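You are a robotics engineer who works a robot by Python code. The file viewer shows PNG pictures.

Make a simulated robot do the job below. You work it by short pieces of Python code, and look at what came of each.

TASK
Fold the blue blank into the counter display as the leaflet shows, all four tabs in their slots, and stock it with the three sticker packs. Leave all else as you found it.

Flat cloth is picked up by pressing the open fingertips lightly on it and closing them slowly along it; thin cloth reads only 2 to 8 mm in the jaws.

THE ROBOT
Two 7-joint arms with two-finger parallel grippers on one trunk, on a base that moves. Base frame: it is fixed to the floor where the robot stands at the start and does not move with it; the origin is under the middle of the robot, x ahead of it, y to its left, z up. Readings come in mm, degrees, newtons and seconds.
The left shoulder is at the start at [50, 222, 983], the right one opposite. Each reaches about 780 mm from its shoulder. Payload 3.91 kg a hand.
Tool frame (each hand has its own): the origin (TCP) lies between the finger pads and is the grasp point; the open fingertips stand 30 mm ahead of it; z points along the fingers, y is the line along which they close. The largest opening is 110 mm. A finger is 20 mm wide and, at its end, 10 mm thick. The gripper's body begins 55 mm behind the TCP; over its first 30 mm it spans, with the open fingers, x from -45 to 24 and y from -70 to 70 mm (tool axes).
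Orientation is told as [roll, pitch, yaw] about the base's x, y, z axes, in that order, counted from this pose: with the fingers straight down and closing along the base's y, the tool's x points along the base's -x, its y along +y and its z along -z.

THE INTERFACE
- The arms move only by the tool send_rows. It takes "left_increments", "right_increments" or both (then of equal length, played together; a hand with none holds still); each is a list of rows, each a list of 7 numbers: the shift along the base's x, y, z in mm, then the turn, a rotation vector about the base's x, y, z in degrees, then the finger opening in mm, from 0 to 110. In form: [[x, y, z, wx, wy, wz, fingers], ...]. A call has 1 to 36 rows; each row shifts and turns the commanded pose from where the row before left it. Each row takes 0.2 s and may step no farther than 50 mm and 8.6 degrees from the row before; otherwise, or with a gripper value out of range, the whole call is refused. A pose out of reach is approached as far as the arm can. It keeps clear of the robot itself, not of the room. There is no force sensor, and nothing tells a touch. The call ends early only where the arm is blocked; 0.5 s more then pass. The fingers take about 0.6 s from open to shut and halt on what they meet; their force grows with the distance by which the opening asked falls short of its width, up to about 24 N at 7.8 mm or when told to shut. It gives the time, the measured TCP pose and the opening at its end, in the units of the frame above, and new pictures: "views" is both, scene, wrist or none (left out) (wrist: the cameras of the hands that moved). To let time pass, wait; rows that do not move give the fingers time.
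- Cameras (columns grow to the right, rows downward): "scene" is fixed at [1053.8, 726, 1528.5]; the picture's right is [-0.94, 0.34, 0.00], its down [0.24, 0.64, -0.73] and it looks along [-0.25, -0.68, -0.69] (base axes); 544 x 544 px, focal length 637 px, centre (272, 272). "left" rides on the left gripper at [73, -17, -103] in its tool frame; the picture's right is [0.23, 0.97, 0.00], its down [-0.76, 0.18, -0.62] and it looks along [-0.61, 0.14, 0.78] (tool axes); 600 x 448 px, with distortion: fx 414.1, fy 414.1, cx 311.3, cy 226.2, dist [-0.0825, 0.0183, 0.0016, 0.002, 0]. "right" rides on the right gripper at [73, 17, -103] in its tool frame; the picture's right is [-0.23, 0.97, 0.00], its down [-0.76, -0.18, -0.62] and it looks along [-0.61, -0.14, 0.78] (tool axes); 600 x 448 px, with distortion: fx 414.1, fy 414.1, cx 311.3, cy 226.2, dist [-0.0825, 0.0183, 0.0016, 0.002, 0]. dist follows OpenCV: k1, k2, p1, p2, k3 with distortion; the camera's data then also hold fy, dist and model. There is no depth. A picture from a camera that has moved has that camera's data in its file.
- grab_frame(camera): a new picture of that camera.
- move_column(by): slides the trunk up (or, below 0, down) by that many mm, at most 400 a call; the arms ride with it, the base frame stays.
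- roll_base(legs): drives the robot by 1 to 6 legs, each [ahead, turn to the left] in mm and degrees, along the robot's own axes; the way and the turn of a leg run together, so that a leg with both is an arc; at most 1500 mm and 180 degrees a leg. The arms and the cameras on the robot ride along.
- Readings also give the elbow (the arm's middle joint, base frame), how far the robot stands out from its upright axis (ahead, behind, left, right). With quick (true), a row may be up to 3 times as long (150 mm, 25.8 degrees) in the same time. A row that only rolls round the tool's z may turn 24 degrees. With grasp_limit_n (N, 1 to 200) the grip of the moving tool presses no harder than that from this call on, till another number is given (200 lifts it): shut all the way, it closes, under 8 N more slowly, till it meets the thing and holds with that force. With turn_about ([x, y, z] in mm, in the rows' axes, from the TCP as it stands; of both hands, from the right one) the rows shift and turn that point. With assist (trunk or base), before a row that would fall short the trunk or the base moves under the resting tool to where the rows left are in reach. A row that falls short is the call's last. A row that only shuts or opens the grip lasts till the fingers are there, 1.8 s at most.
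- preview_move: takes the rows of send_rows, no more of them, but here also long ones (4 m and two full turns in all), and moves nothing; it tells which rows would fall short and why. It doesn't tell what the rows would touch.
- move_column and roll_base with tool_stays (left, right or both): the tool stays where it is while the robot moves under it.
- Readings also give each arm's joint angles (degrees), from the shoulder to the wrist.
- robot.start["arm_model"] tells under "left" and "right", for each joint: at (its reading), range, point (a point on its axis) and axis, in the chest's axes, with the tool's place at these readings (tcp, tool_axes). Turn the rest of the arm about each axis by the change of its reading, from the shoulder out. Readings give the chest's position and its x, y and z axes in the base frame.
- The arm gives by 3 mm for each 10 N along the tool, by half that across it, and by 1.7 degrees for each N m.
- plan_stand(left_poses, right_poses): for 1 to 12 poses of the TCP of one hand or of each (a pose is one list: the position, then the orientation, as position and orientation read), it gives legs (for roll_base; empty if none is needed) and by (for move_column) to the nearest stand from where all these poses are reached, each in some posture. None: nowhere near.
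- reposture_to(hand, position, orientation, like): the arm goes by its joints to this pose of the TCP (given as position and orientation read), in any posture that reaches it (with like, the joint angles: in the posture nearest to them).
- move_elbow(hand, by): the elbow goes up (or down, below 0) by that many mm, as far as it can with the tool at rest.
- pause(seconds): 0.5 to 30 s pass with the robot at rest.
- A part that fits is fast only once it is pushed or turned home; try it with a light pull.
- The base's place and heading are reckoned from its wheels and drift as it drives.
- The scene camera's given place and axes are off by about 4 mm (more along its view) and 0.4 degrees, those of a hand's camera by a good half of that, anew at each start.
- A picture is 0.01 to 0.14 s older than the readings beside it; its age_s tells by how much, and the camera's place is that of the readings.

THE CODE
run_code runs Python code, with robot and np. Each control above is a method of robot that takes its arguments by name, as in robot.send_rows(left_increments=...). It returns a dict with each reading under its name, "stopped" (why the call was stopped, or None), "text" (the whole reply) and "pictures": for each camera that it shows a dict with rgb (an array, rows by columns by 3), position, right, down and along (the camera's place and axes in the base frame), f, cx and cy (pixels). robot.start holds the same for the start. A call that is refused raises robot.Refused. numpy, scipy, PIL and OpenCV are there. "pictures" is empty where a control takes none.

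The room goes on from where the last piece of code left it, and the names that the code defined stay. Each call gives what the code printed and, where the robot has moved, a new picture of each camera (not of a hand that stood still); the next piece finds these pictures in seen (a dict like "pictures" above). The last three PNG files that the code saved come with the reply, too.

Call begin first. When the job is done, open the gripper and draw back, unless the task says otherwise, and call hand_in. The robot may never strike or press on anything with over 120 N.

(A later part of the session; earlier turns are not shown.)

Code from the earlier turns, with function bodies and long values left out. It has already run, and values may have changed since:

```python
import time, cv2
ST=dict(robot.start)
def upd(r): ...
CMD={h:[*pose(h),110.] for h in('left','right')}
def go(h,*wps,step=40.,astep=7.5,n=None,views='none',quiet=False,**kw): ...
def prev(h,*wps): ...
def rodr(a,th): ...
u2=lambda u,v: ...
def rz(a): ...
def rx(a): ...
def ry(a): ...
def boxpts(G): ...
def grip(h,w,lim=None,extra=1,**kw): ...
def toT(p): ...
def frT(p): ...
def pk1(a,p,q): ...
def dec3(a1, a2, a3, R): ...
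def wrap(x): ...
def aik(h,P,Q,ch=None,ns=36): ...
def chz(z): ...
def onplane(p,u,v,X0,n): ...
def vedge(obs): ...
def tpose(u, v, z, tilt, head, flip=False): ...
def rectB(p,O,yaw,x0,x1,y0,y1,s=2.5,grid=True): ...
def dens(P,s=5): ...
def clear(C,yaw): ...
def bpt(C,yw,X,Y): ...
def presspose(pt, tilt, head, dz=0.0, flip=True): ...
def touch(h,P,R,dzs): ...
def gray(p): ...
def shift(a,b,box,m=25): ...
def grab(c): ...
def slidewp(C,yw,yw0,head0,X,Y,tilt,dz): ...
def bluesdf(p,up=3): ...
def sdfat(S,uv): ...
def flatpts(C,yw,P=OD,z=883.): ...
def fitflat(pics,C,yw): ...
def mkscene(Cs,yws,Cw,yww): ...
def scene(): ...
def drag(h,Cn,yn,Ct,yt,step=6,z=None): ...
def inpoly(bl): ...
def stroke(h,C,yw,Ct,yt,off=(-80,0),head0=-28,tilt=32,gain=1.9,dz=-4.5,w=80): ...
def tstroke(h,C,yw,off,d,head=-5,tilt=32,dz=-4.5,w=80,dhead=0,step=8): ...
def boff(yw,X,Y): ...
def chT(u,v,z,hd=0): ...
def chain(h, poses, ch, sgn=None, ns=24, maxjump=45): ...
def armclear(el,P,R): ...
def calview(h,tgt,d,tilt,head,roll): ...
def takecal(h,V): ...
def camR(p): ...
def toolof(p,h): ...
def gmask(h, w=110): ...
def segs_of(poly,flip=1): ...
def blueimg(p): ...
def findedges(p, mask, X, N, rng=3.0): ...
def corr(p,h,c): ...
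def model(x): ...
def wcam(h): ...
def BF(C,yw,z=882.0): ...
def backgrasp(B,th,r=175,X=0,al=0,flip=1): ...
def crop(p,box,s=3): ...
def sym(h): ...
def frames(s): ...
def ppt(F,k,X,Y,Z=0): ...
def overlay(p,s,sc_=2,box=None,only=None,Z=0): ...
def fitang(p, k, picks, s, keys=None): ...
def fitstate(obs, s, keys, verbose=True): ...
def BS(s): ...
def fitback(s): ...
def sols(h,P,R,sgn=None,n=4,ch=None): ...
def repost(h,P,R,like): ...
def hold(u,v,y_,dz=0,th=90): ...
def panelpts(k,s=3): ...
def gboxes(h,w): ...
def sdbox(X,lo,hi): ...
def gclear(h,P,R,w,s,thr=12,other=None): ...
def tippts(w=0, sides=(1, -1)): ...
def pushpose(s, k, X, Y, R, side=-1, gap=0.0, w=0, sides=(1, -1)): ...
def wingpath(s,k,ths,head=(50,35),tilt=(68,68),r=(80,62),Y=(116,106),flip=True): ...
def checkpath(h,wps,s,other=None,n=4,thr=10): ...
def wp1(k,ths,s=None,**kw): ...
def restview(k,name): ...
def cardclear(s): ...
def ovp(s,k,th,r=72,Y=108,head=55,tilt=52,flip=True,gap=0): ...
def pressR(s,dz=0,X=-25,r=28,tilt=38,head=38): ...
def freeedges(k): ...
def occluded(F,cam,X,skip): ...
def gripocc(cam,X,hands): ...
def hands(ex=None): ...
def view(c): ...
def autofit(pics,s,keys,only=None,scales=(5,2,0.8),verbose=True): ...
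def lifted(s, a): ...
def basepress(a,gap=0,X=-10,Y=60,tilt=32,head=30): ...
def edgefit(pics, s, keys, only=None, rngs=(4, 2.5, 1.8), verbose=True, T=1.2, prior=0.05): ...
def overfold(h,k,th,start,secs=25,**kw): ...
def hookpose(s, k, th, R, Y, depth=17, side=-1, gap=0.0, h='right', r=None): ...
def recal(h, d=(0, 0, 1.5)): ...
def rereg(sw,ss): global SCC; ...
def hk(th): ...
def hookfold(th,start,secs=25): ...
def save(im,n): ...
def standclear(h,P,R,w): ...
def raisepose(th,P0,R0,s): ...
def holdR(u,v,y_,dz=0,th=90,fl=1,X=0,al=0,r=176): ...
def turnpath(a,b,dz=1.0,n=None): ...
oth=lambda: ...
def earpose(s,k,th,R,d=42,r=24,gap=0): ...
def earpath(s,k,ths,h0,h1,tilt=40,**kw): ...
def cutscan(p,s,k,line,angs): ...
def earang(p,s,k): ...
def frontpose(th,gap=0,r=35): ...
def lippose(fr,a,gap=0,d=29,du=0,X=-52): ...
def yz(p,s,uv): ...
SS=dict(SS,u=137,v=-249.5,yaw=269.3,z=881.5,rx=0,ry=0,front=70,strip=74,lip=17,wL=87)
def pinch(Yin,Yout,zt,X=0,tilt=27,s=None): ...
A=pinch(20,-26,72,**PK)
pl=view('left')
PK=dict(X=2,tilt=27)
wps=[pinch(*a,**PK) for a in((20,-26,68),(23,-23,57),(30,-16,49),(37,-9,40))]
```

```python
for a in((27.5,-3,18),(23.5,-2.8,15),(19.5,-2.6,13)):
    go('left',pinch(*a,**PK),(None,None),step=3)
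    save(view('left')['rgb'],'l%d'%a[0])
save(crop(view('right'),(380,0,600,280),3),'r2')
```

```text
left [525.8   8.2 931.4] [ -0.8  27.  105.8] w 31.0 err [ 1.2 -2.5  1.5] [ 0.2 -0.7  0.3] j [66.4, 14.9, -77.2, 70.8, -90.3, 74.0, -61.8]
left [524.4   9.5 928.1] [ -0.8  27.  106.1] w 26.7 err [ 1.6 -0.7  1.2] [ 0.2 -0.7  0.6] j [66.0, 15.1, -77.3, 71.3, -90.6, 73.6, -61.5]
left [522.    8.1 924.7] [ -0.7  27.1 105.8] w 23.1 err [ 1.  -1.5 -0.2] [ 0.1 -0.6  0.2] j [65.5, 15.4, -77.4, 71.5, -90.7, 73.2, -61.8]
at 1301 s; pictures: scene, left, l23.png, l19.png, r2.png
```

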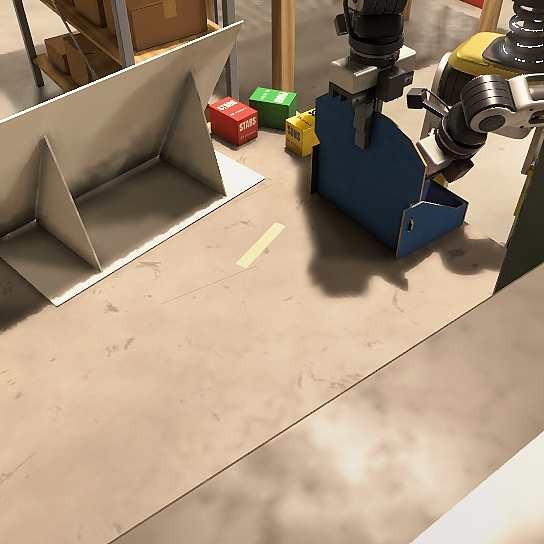

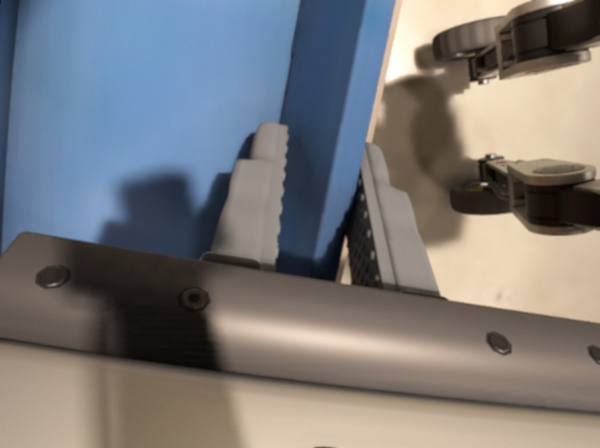

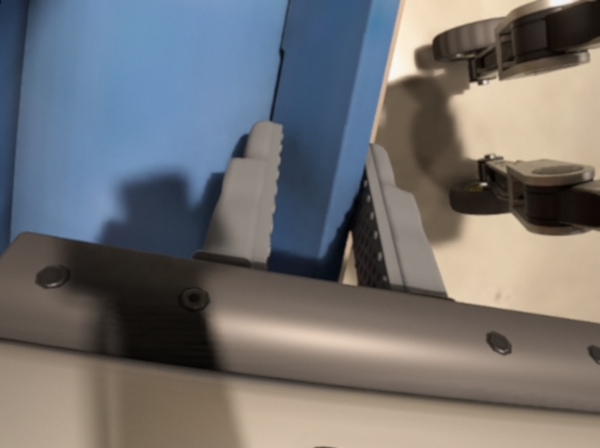

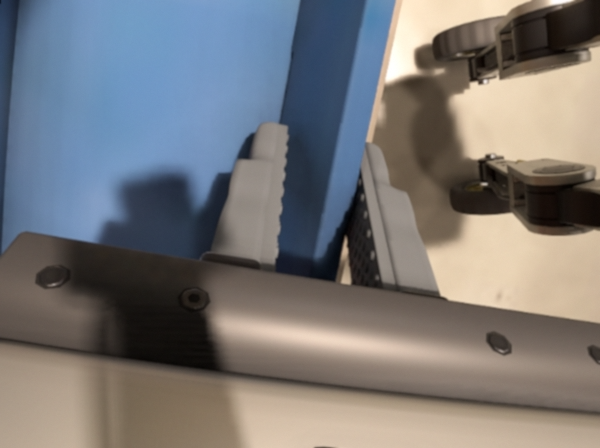

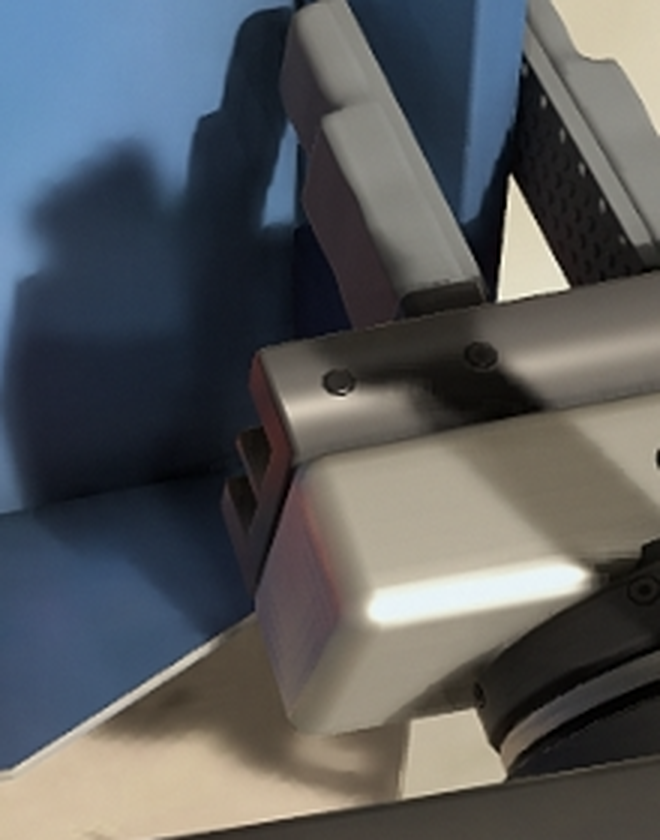

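```python
ims=[]
for a in((16,-2.5,13),(12.5,-2.3,13.5),(9.2,-2.2,14)):
    go('left',pinch(*a,**PK),(None,None),(None,None),step=3);print('asked',a[0]-a[1])
    ims.append(np.asarray(crop(view('left'),(230,0,430,290),2)))
    if ST['left_gripper_width']-(a[0]-a[1])>4: break
save(np.hstack(ims),'l');save(crop(view('right'),(380,0,600,280),3),'r2')
```

```text
left [521.    7.3 924.7] [ -0.7  27.1 105.8] w 22.1 err [ 1.6 -1.9 -0.2] [ 0.1 -0.6  0.2] j [65.5, 15.6, -77.5, 72.0, -90.8, 73.1, -61.5]
asked 18.5
left [518.7   7.7 925.1] [ -1.3  27.  105.4] w 20.9 err [ 0.9 -1.  -0.3] [ 0.3 -1.1  0.1] j [65.4, 16.2, -77.5, 73.2, -91.2, 72.8, -61.1]
asked 14.8
at 1302 s; pictures: scene, l.png, r2.png
```

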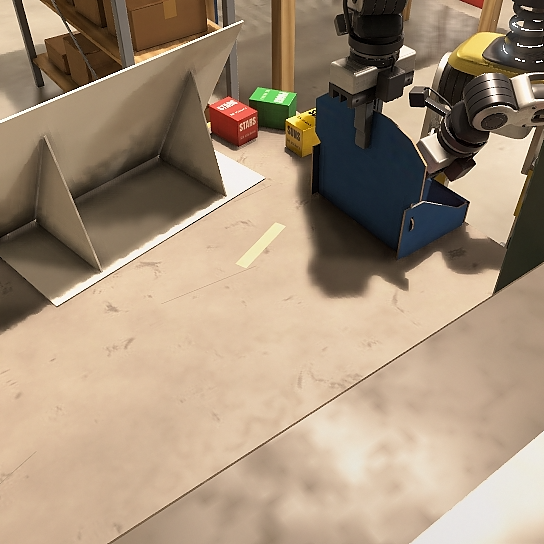

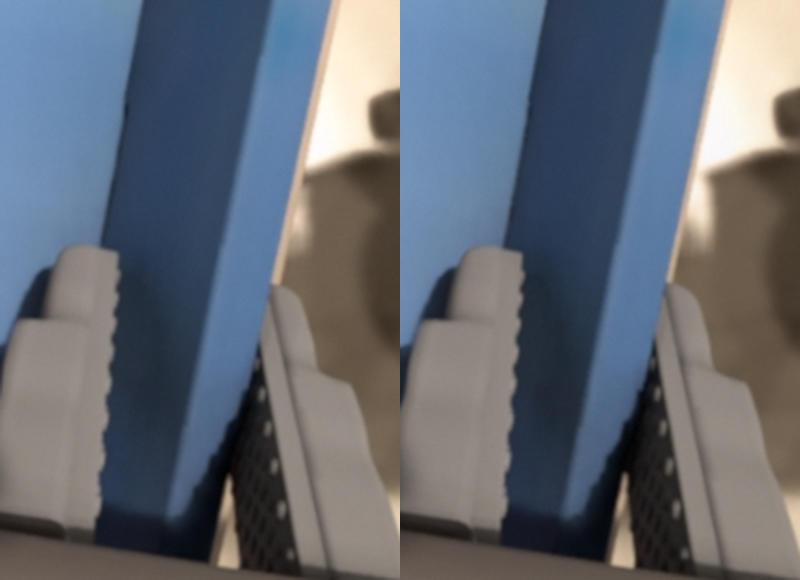

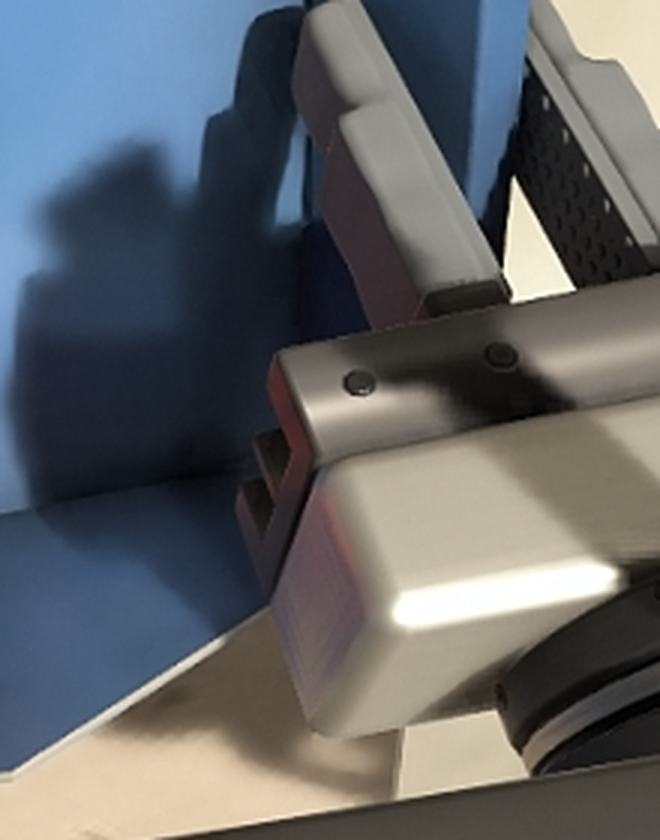

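```python
def pinch2(Yin,Yout,zt,rho,w=None,**kw):
    P,R,w0=pinch(Yin,Yout,zt,**kw);O,Rb=BS(SS);c=O+Rb@[0,Yout,zt+2];Q=rodr(Rb[:,0],np.radians(rho))
    return c+Q@(P-c),Q@R,(w0 if w is None else float(w))
ims=[]
for rho in(2,4,6,8):
    w=ST['left_gripper_width']
    go('left',pinch2(w-2.5-1,-2.5,13.5,rho,w=CMD['left'][2],**PK),(None,None),(None,None),step=3)
    ims.append(np.asarray(crop(view('left'),(230,0,430,290),2)))
    if ST['left_gripper_width']<17.5: break
save(np.hstack(ims),'l');save(crop(view('right'),(380,0,600,280),3),'r2')
```

```text
left [520.9   8.6 925.1] [ -2.9  26.8 104.7] w 20.4 err [ 1.8 -0.5 -0.6] [ 0.3 -0.5  0.1] j [65.2, 16.8, -77.7, 74.5, -92.1, 71.5, -60.8]
left [518.3   6.9 925. ] [ -5.   26.9 103.9] w 19.8 err [ 0.4 -1.8 -1. ] [ 0.1 -0.4  0.3] j [64.8, 17.9, -77.7, 76.5, -93.3, 69.9, -60.4]
left [517.2   6.4 925.6] [ -7.   26.9 102.8] w 19.5 err [ 0.6 -2.  -0.6] [-0.  -0.3  0.1] j [64.4, 18.9, -77.8, 78.5, -94.6, 68.3, -60.0]
left [517.    6.8 925.1] [ -9.2  26.5 102. ] w 19.7 err [ 1.5 -1.3 -1.3] [ 0.3 -0.2  0.3] j [64.1, 20.1, -78.0, 81.0, -96.4, 66.7, -58.9]
at 1305 s; pictures: scene, left, l.png, r2.png
```

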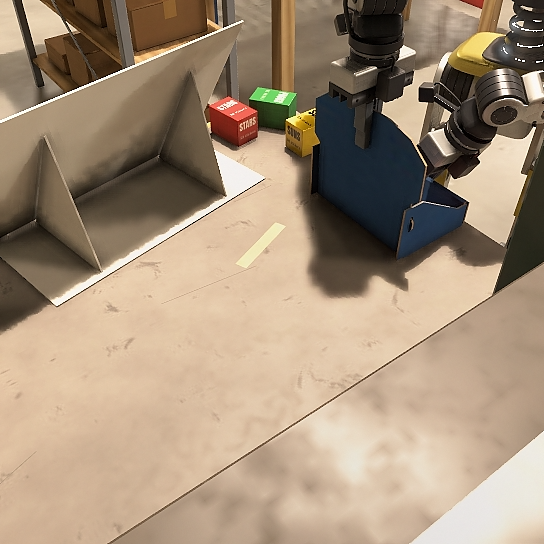

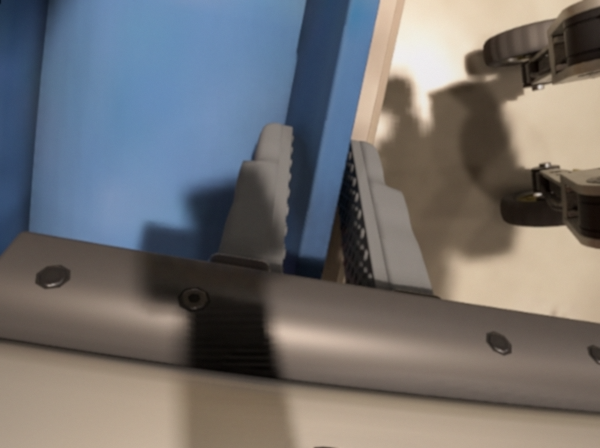

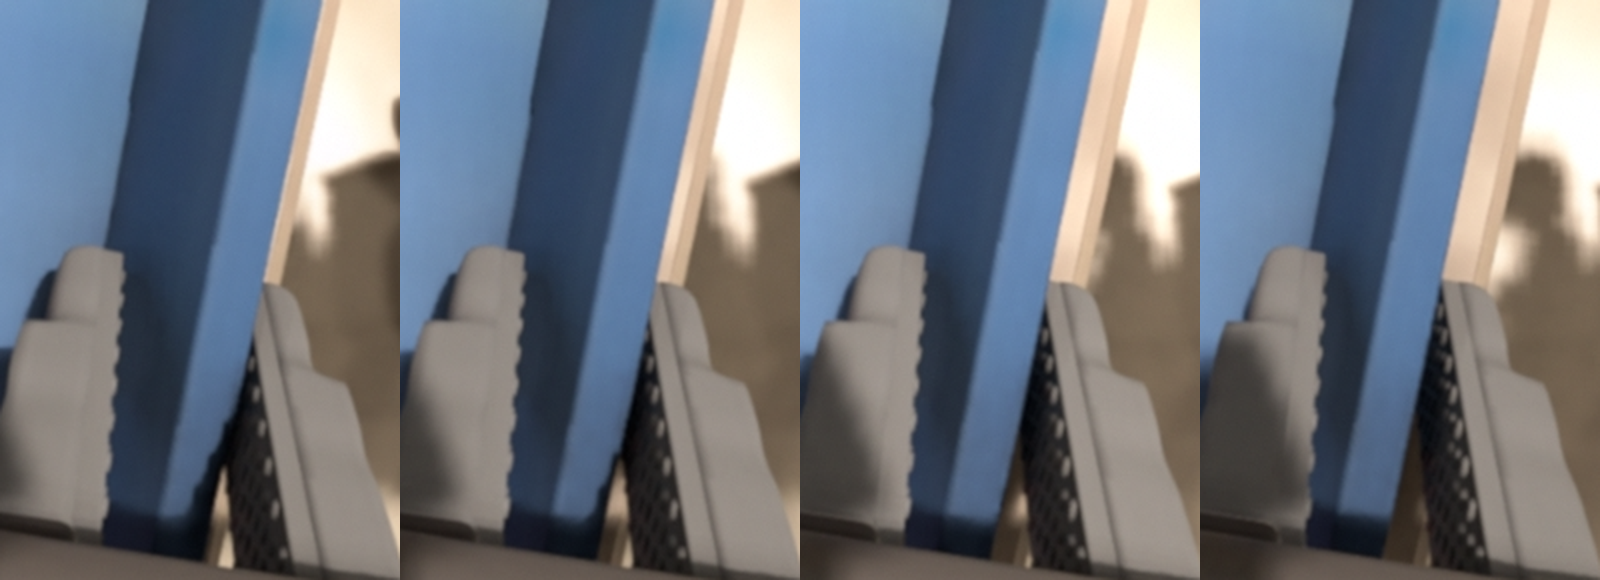

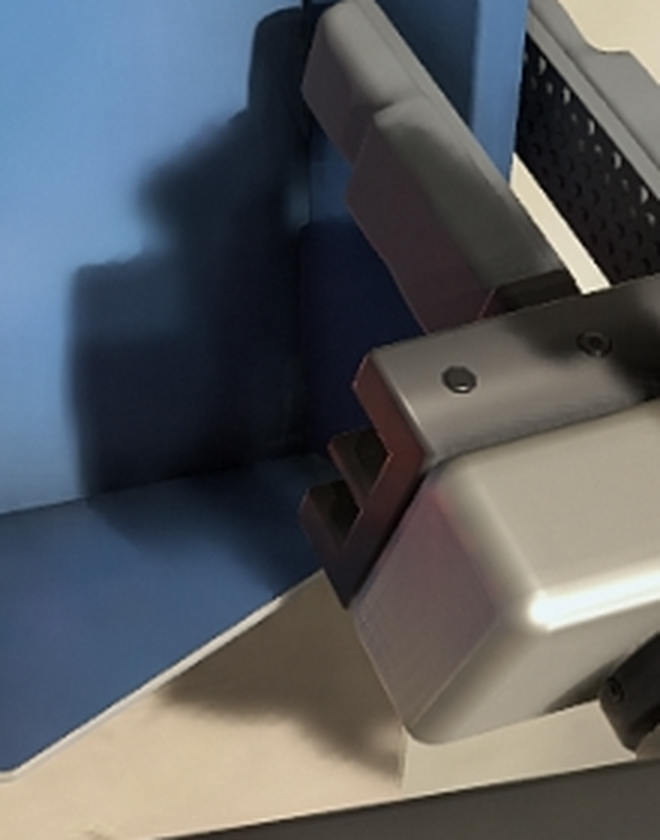

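```python
ims=[]
go('left',pinch2(15,-2.5,13.5,5,w=10,**PK),(None,None),(None,None),(None,None),step=3);ims.append(np.asarray(crop(view('left'),(230,0,430,290),2)))
for i in range(2):
    upd(robot.pause(seconds=2));print(ST['left_gripper_width']);ims.append(np.asarray(crop(view('left'),(230,0,430,290),2)))
save(np.hstack(ims),'l');save(crop(view('right'),(380,0,600,280),3),'r2');save(crop(view('scene'),(380,150,500,270),7),'s')
```

```text
left [517.9   6.2 925.4] [ -6.6  27.  103.3] w 19.2 err [ 1.4 -2.1 -0.6] [ 0.1 -0.9  0.4] j [64.5, 18.8, -77.7, 78.2, -94.3, 68.7, -59.9]
19.1
18.6
at 1310 s; pictures: scene, l.png, r2.png, s.png
```

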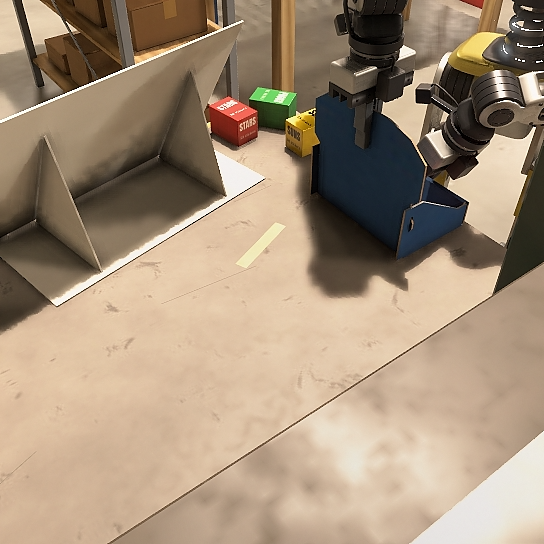

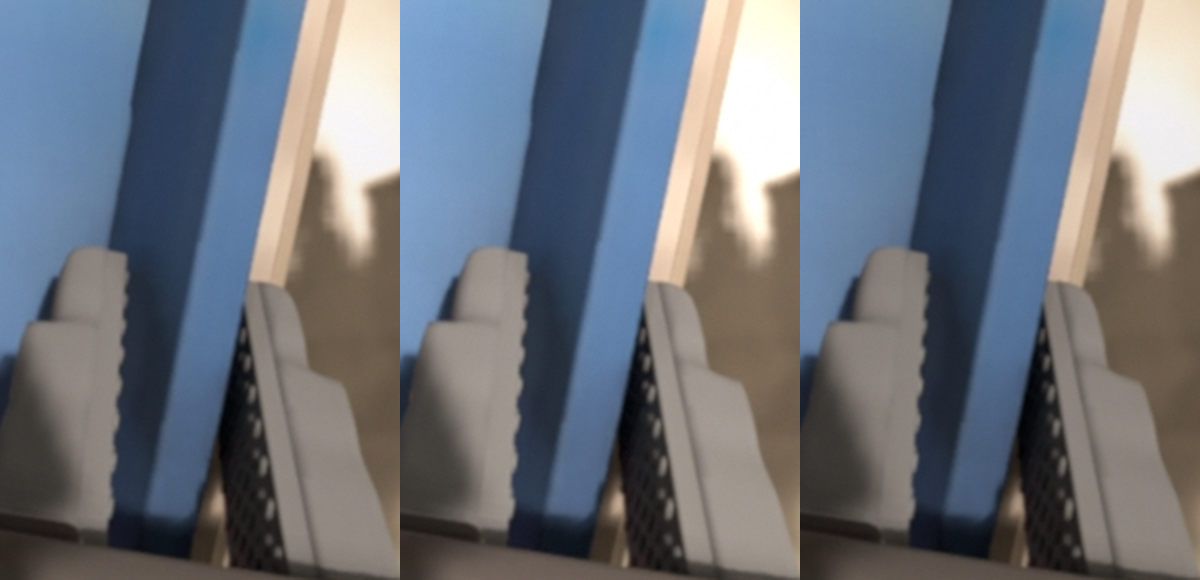

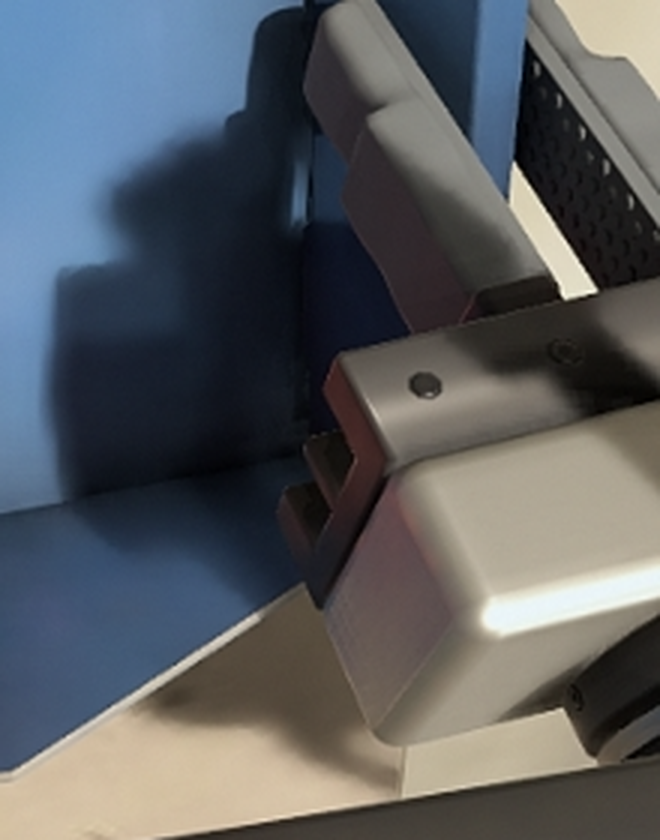

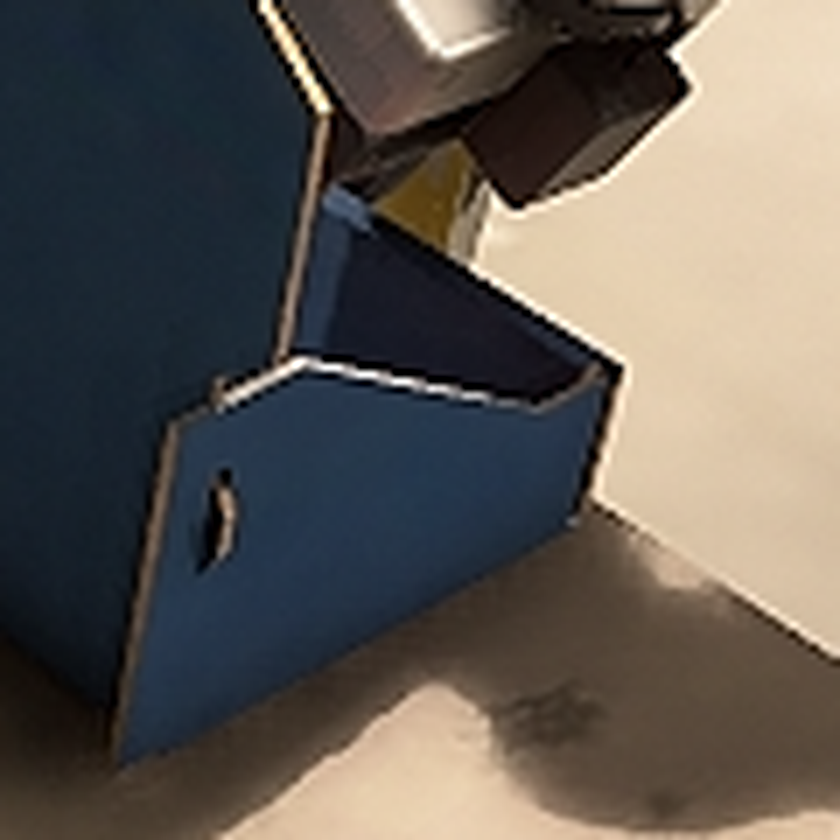

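```python
ims=[]
for i in range(6):
    upd(robot.pause(seconds=4));print(ST['t'],ST['left_gripper_width'])
    if i%2: ims.append(np.asarray(crop(view('left'),(230,0,430,290),2)))
    if ST['left_gripper_width']<14: break
ims.append(np.asarray(crop(view('left'),(230,0,430,290),2)))
save(np.hstack(ims),'l');save(crop(view('right'),(380,0,600,280),3),'r2')
```

```text
1314.0 18.3
1318.0 18.2
1322.0 17.9
1326.0 17.1
1330.0 17.1
1334.0 16.8
at 1334 s; pictures: scene, l.png, r2.png
```

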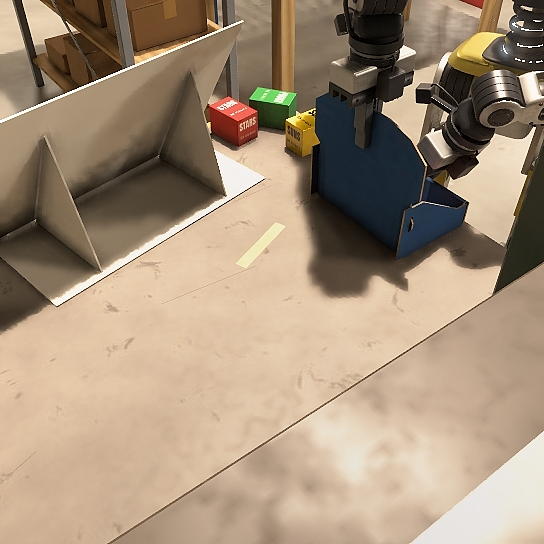

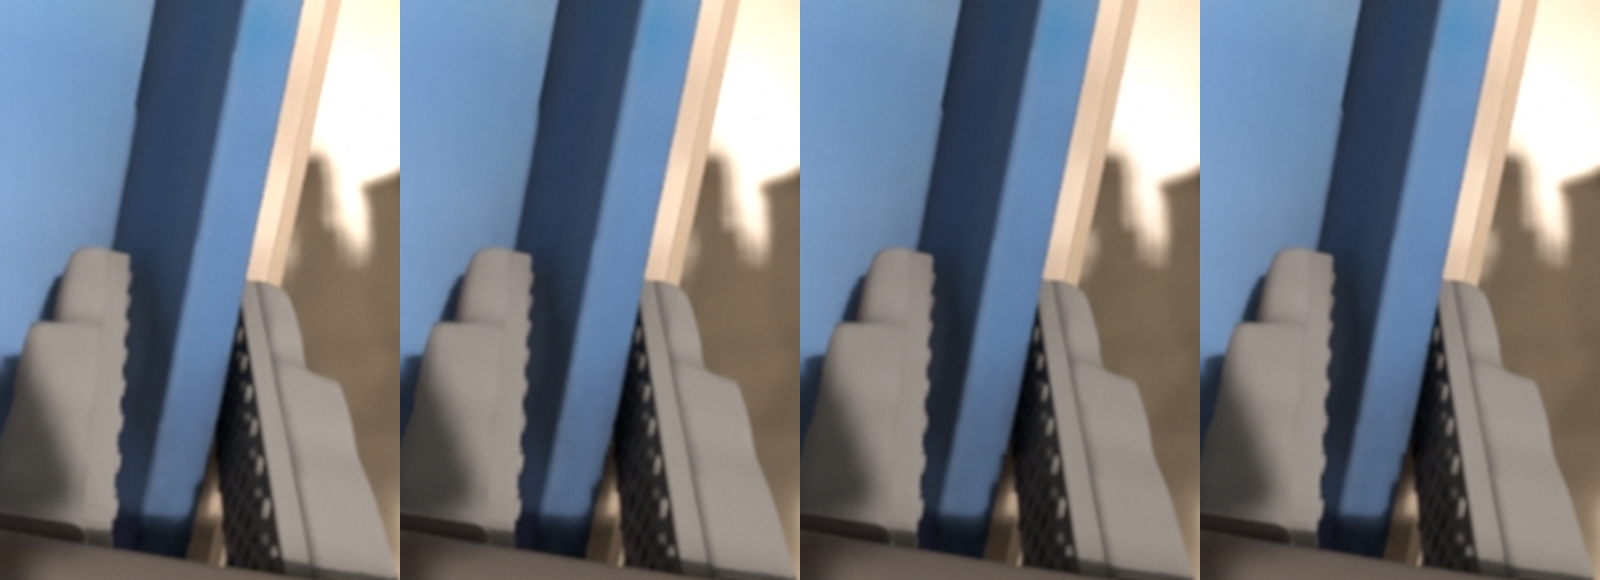

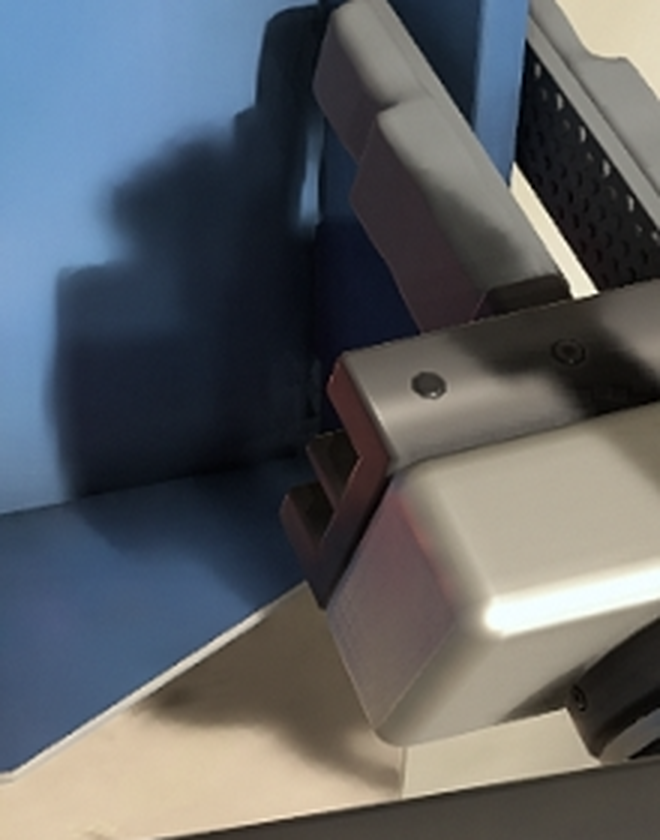

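```python
ims=[]
go('left',pinch2(12.5,-2.5,14,4,w=6.8,**PK),(None,None),step=3)
for i in range(12):
    upd(robot.pause(seconds=4));print(ST['t'],ST['left_gripper_width'],end=' | ')
    if i%4==3: ims.append(np.asarray(crop(view('left'),(230,0,430,290),2)))
    if ST['left_gripper_width']<11.5: break
ims.append(np.asarray(crop(view('left'),(230,0,430,290),2)))
save(np.hstack(ims),'l');save(crop(view('right'),(380,0,600,280),3),'r2')
```

```text
left [516.5   7.4 926.6] [ -5.3  26.9 103.7] w 16.8 err [ 0.7 -0.7  0.3] [ 0.2 -0.7  0.2] j [64.8, 18.3, -77.8, 77.5, -93.7, 69.8, -59.9]
1338.5 16.6 | 1342.5 16.3 | 1346.5 16.1 | 1350.5 16.0 | 1354.5 15.7 | 1358.5 15.5 | 1362.5 14.3 | 1366.5 13.5 | 1370.5 13.1 | 1374.5 12.9 | 1378.5 12.4 | 1382.5 12.5 |
at 1383 s; pictures: scene, left, l.png, r2.png
```

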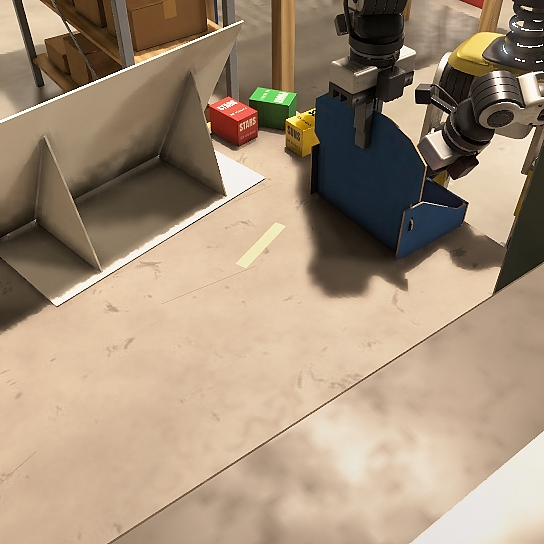

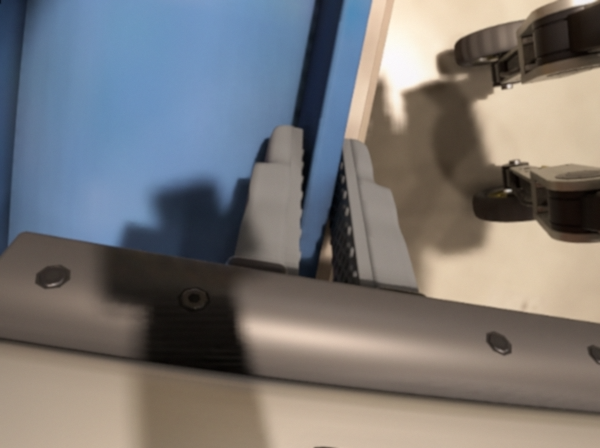

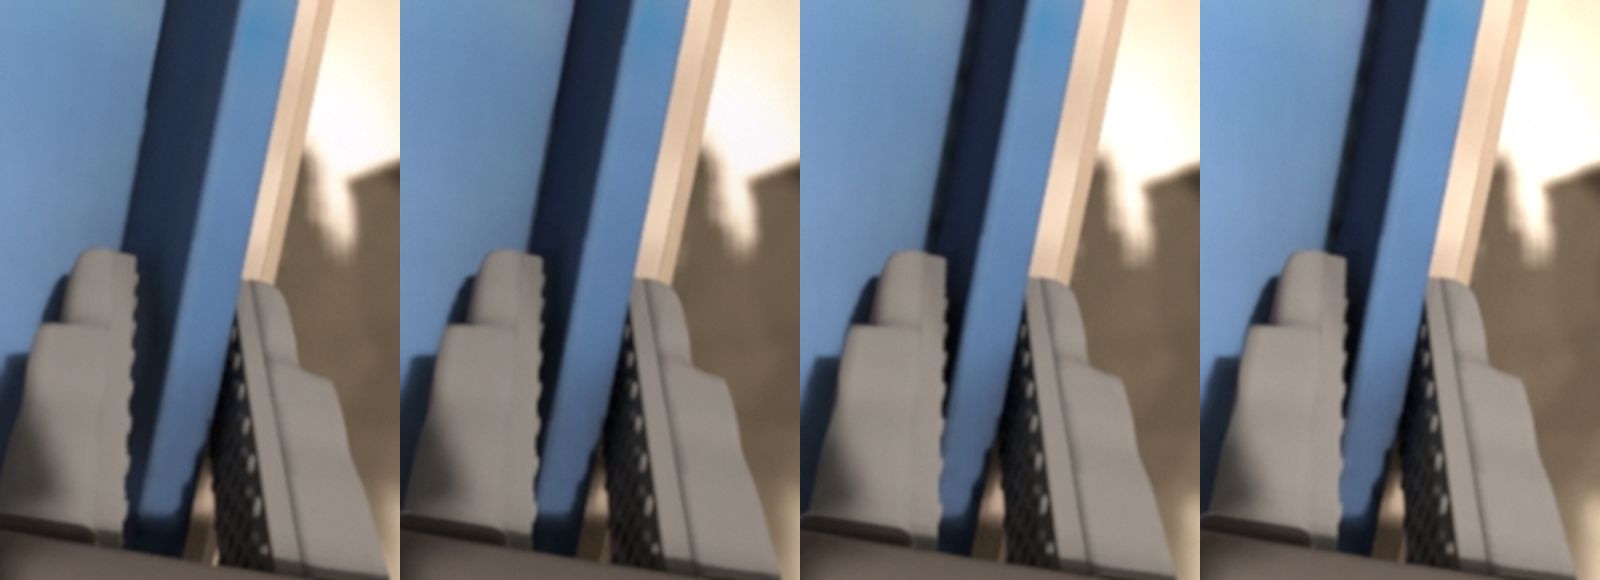

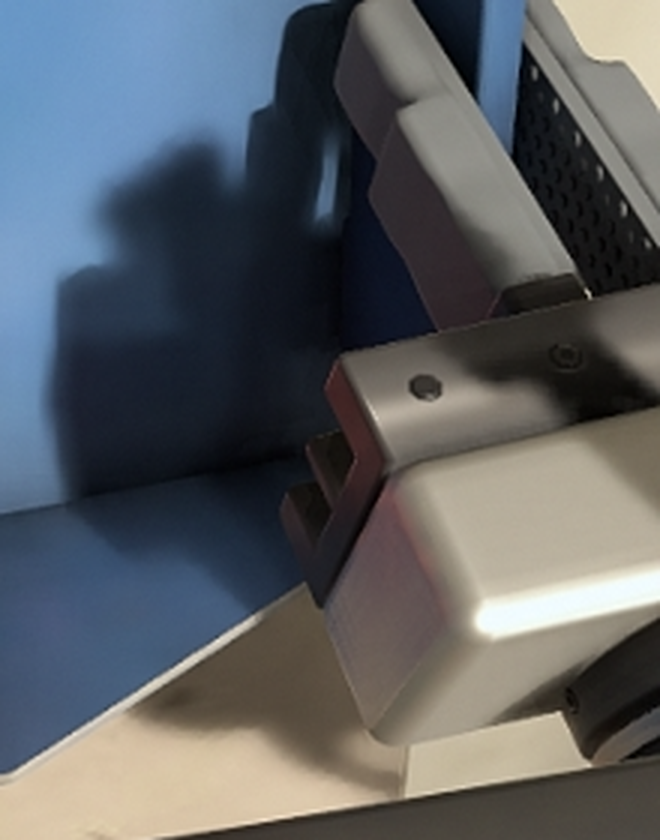

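```python
ims=[]
for rho in(2,0):
    go('left',pinch2(9.5,-2.2,14,rho,w=3.6,**PK),(None,None),step=3)
    for i in range(3):
        upd(robot.pause(seconds=3));print(ST['t'],ST['left_gripper_width'],end=' | ')
    ims.append(np.asarray(crop(view('left'),(230,0,430,290),3)))
save(np.hstack(ims),'l');save(crop(view('right'),(380,0,600,280),3),'r2');save(crop(view('scene'),(380,150,500,270),7),'s')
```

```text
left [516.3   7.9 926.2] [ -3.2  27.1 104.6] w 12.0 err [ 0.9 -0.1  0.2] [ 0.1 -0.9  0.2] j [65.0, 17.6, -77.6, 75.7, -92.1, 71.3, -60.5]
1386.0 11.7 | 1389.0 10.7 | 1392.0 9.7 | left [516.3   7.8 926.1] [ -0.8  27.1 105.8] w 9.7 err [-0.1 -0.5  0.2] [ 0.1 -0.7  0.3] j [65.5, 16.5, -77.6, 73.8, -90.9, 73.0, -60.6]
1395.5 9.5 | 1398.5 9.4 | 1401.5 9.3 |
at 1402 s; pictures: scene, left, l.png, r2.png, s.png
```

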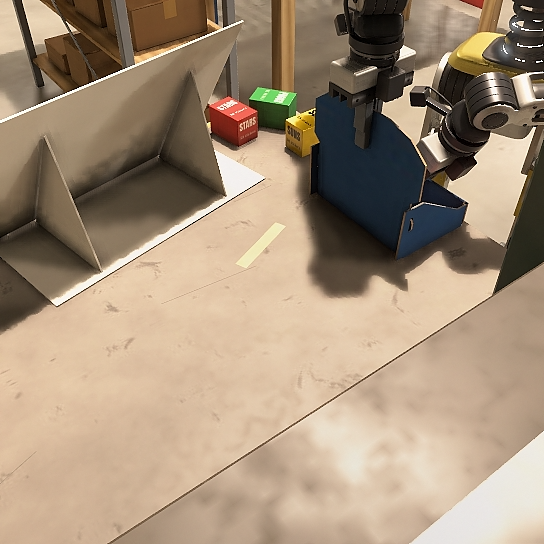

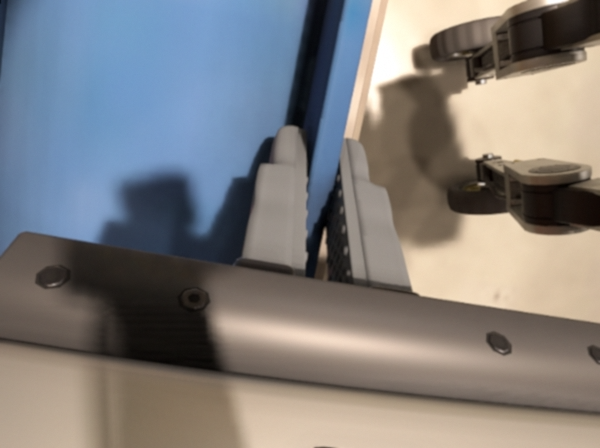

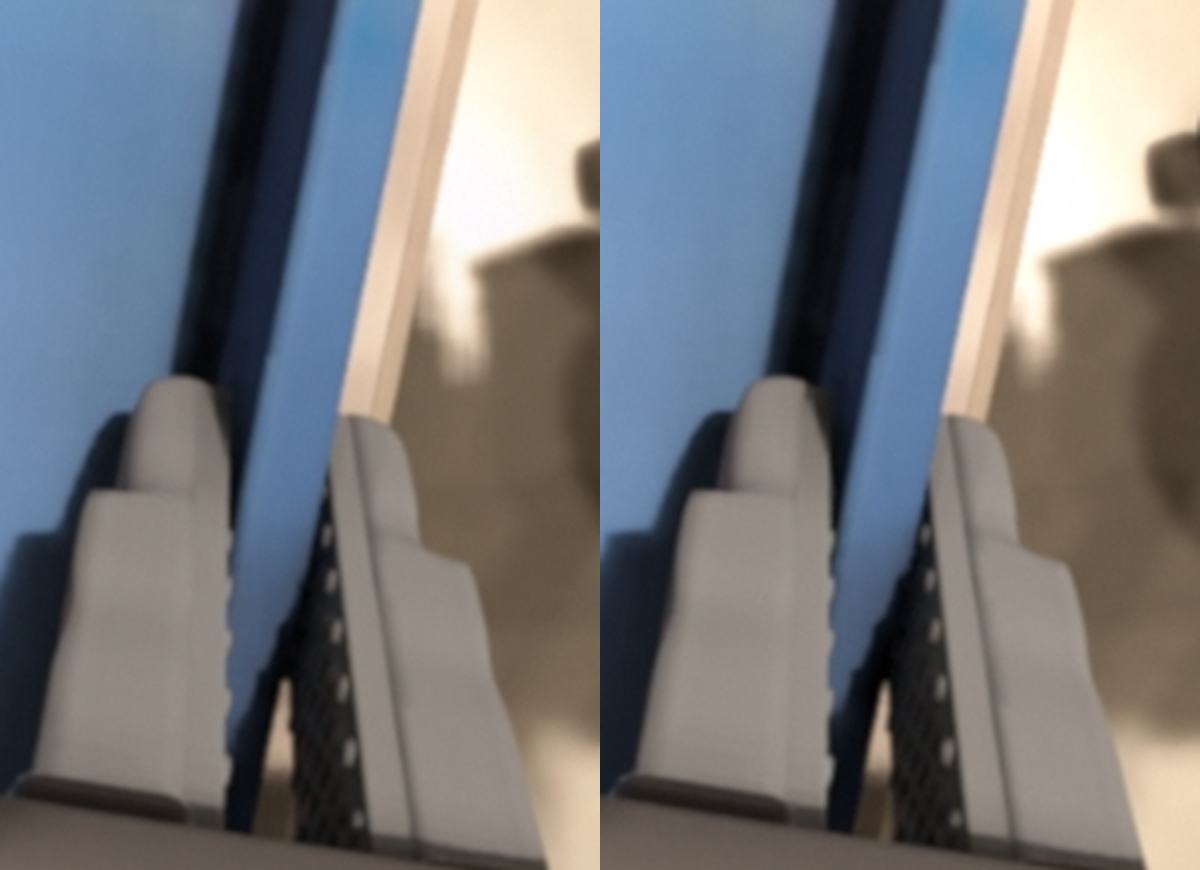

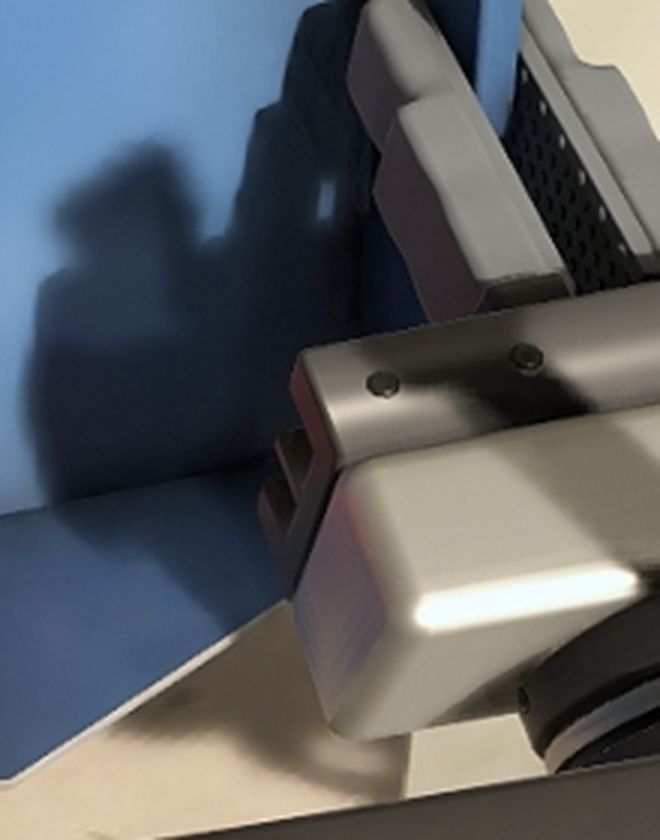

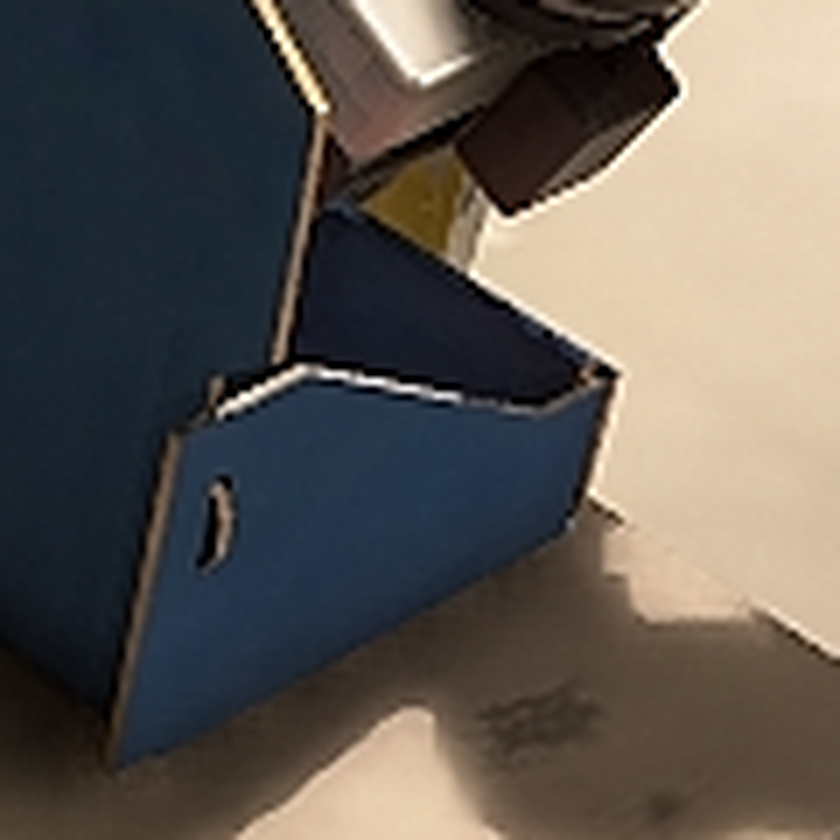

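```python
def bright(c,box,s=5,g=0.45,n=4):
    im=np.mean([view(c)['rgb'].astype(float) for i in range(n)],0)[box[1]:box[3],box[0]:box[2]]
    im=cv2.resize(im,None,fx=s,fy=s,interpolation=cv2.INTER_CUBIC);return (np.clip(im/170,0,1)**g*255).astype(np.uint8)
save(bright('left',(260,0,380,140),7),'l');save(bright('right',(460,0,560,170),6),'r')
```

```text
at 1402 s; pictures: l.png, r.png
```

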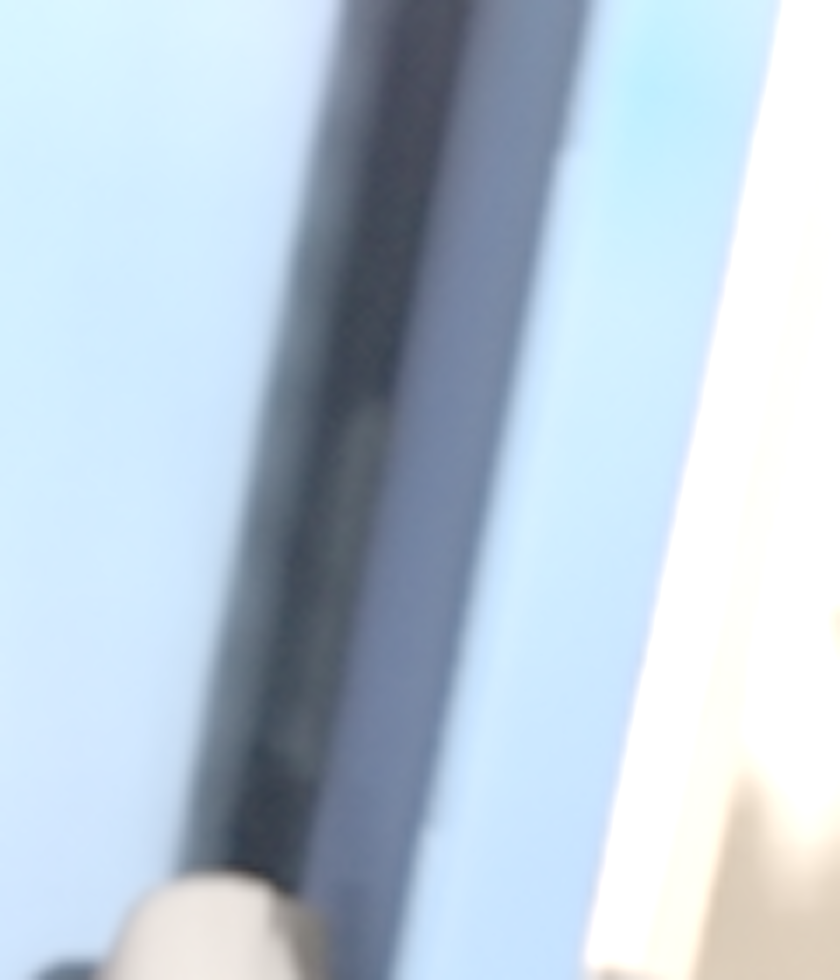

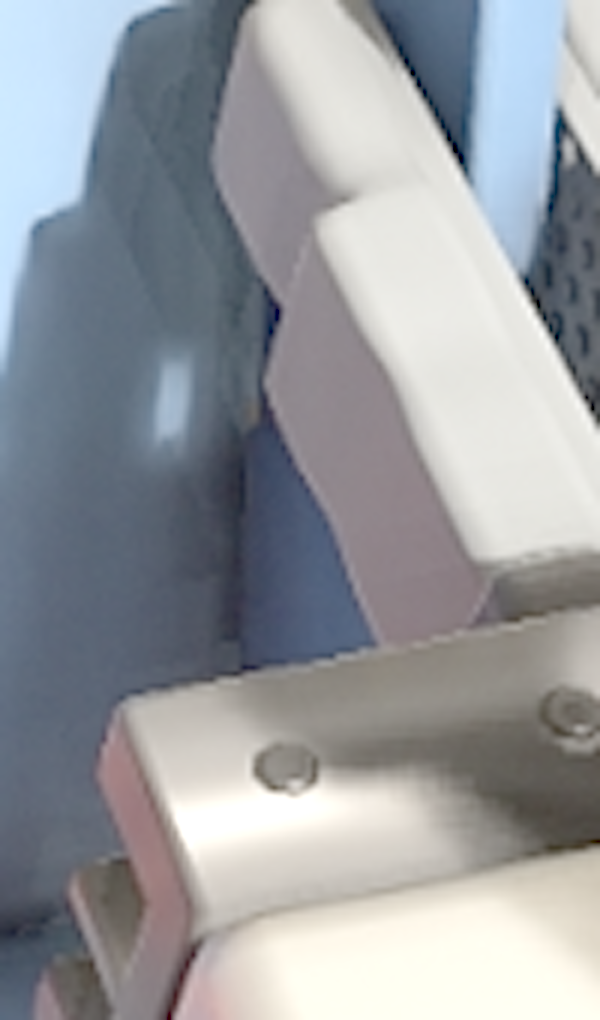

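```python
ims=[]
for w,t in((0,8),(7.5,5),(11,4),(14.5,2)):
    go('left',(None,None,w),(None,None),quiet=True);upd(robot.pause(seconds=t));print(w,ST['left_gripper_width'])
    ims.append(bright('left',(260,0,380,200),3,n=1))
save(np.hstack(ims),'l');save(bright('right',(460,0,560,170),6),'r')
```

```text
0 8.8
7.5 9.2
11 10.5
14.5 15.1
at 1423 s; pictures: scene, left, l.png, r.png
```

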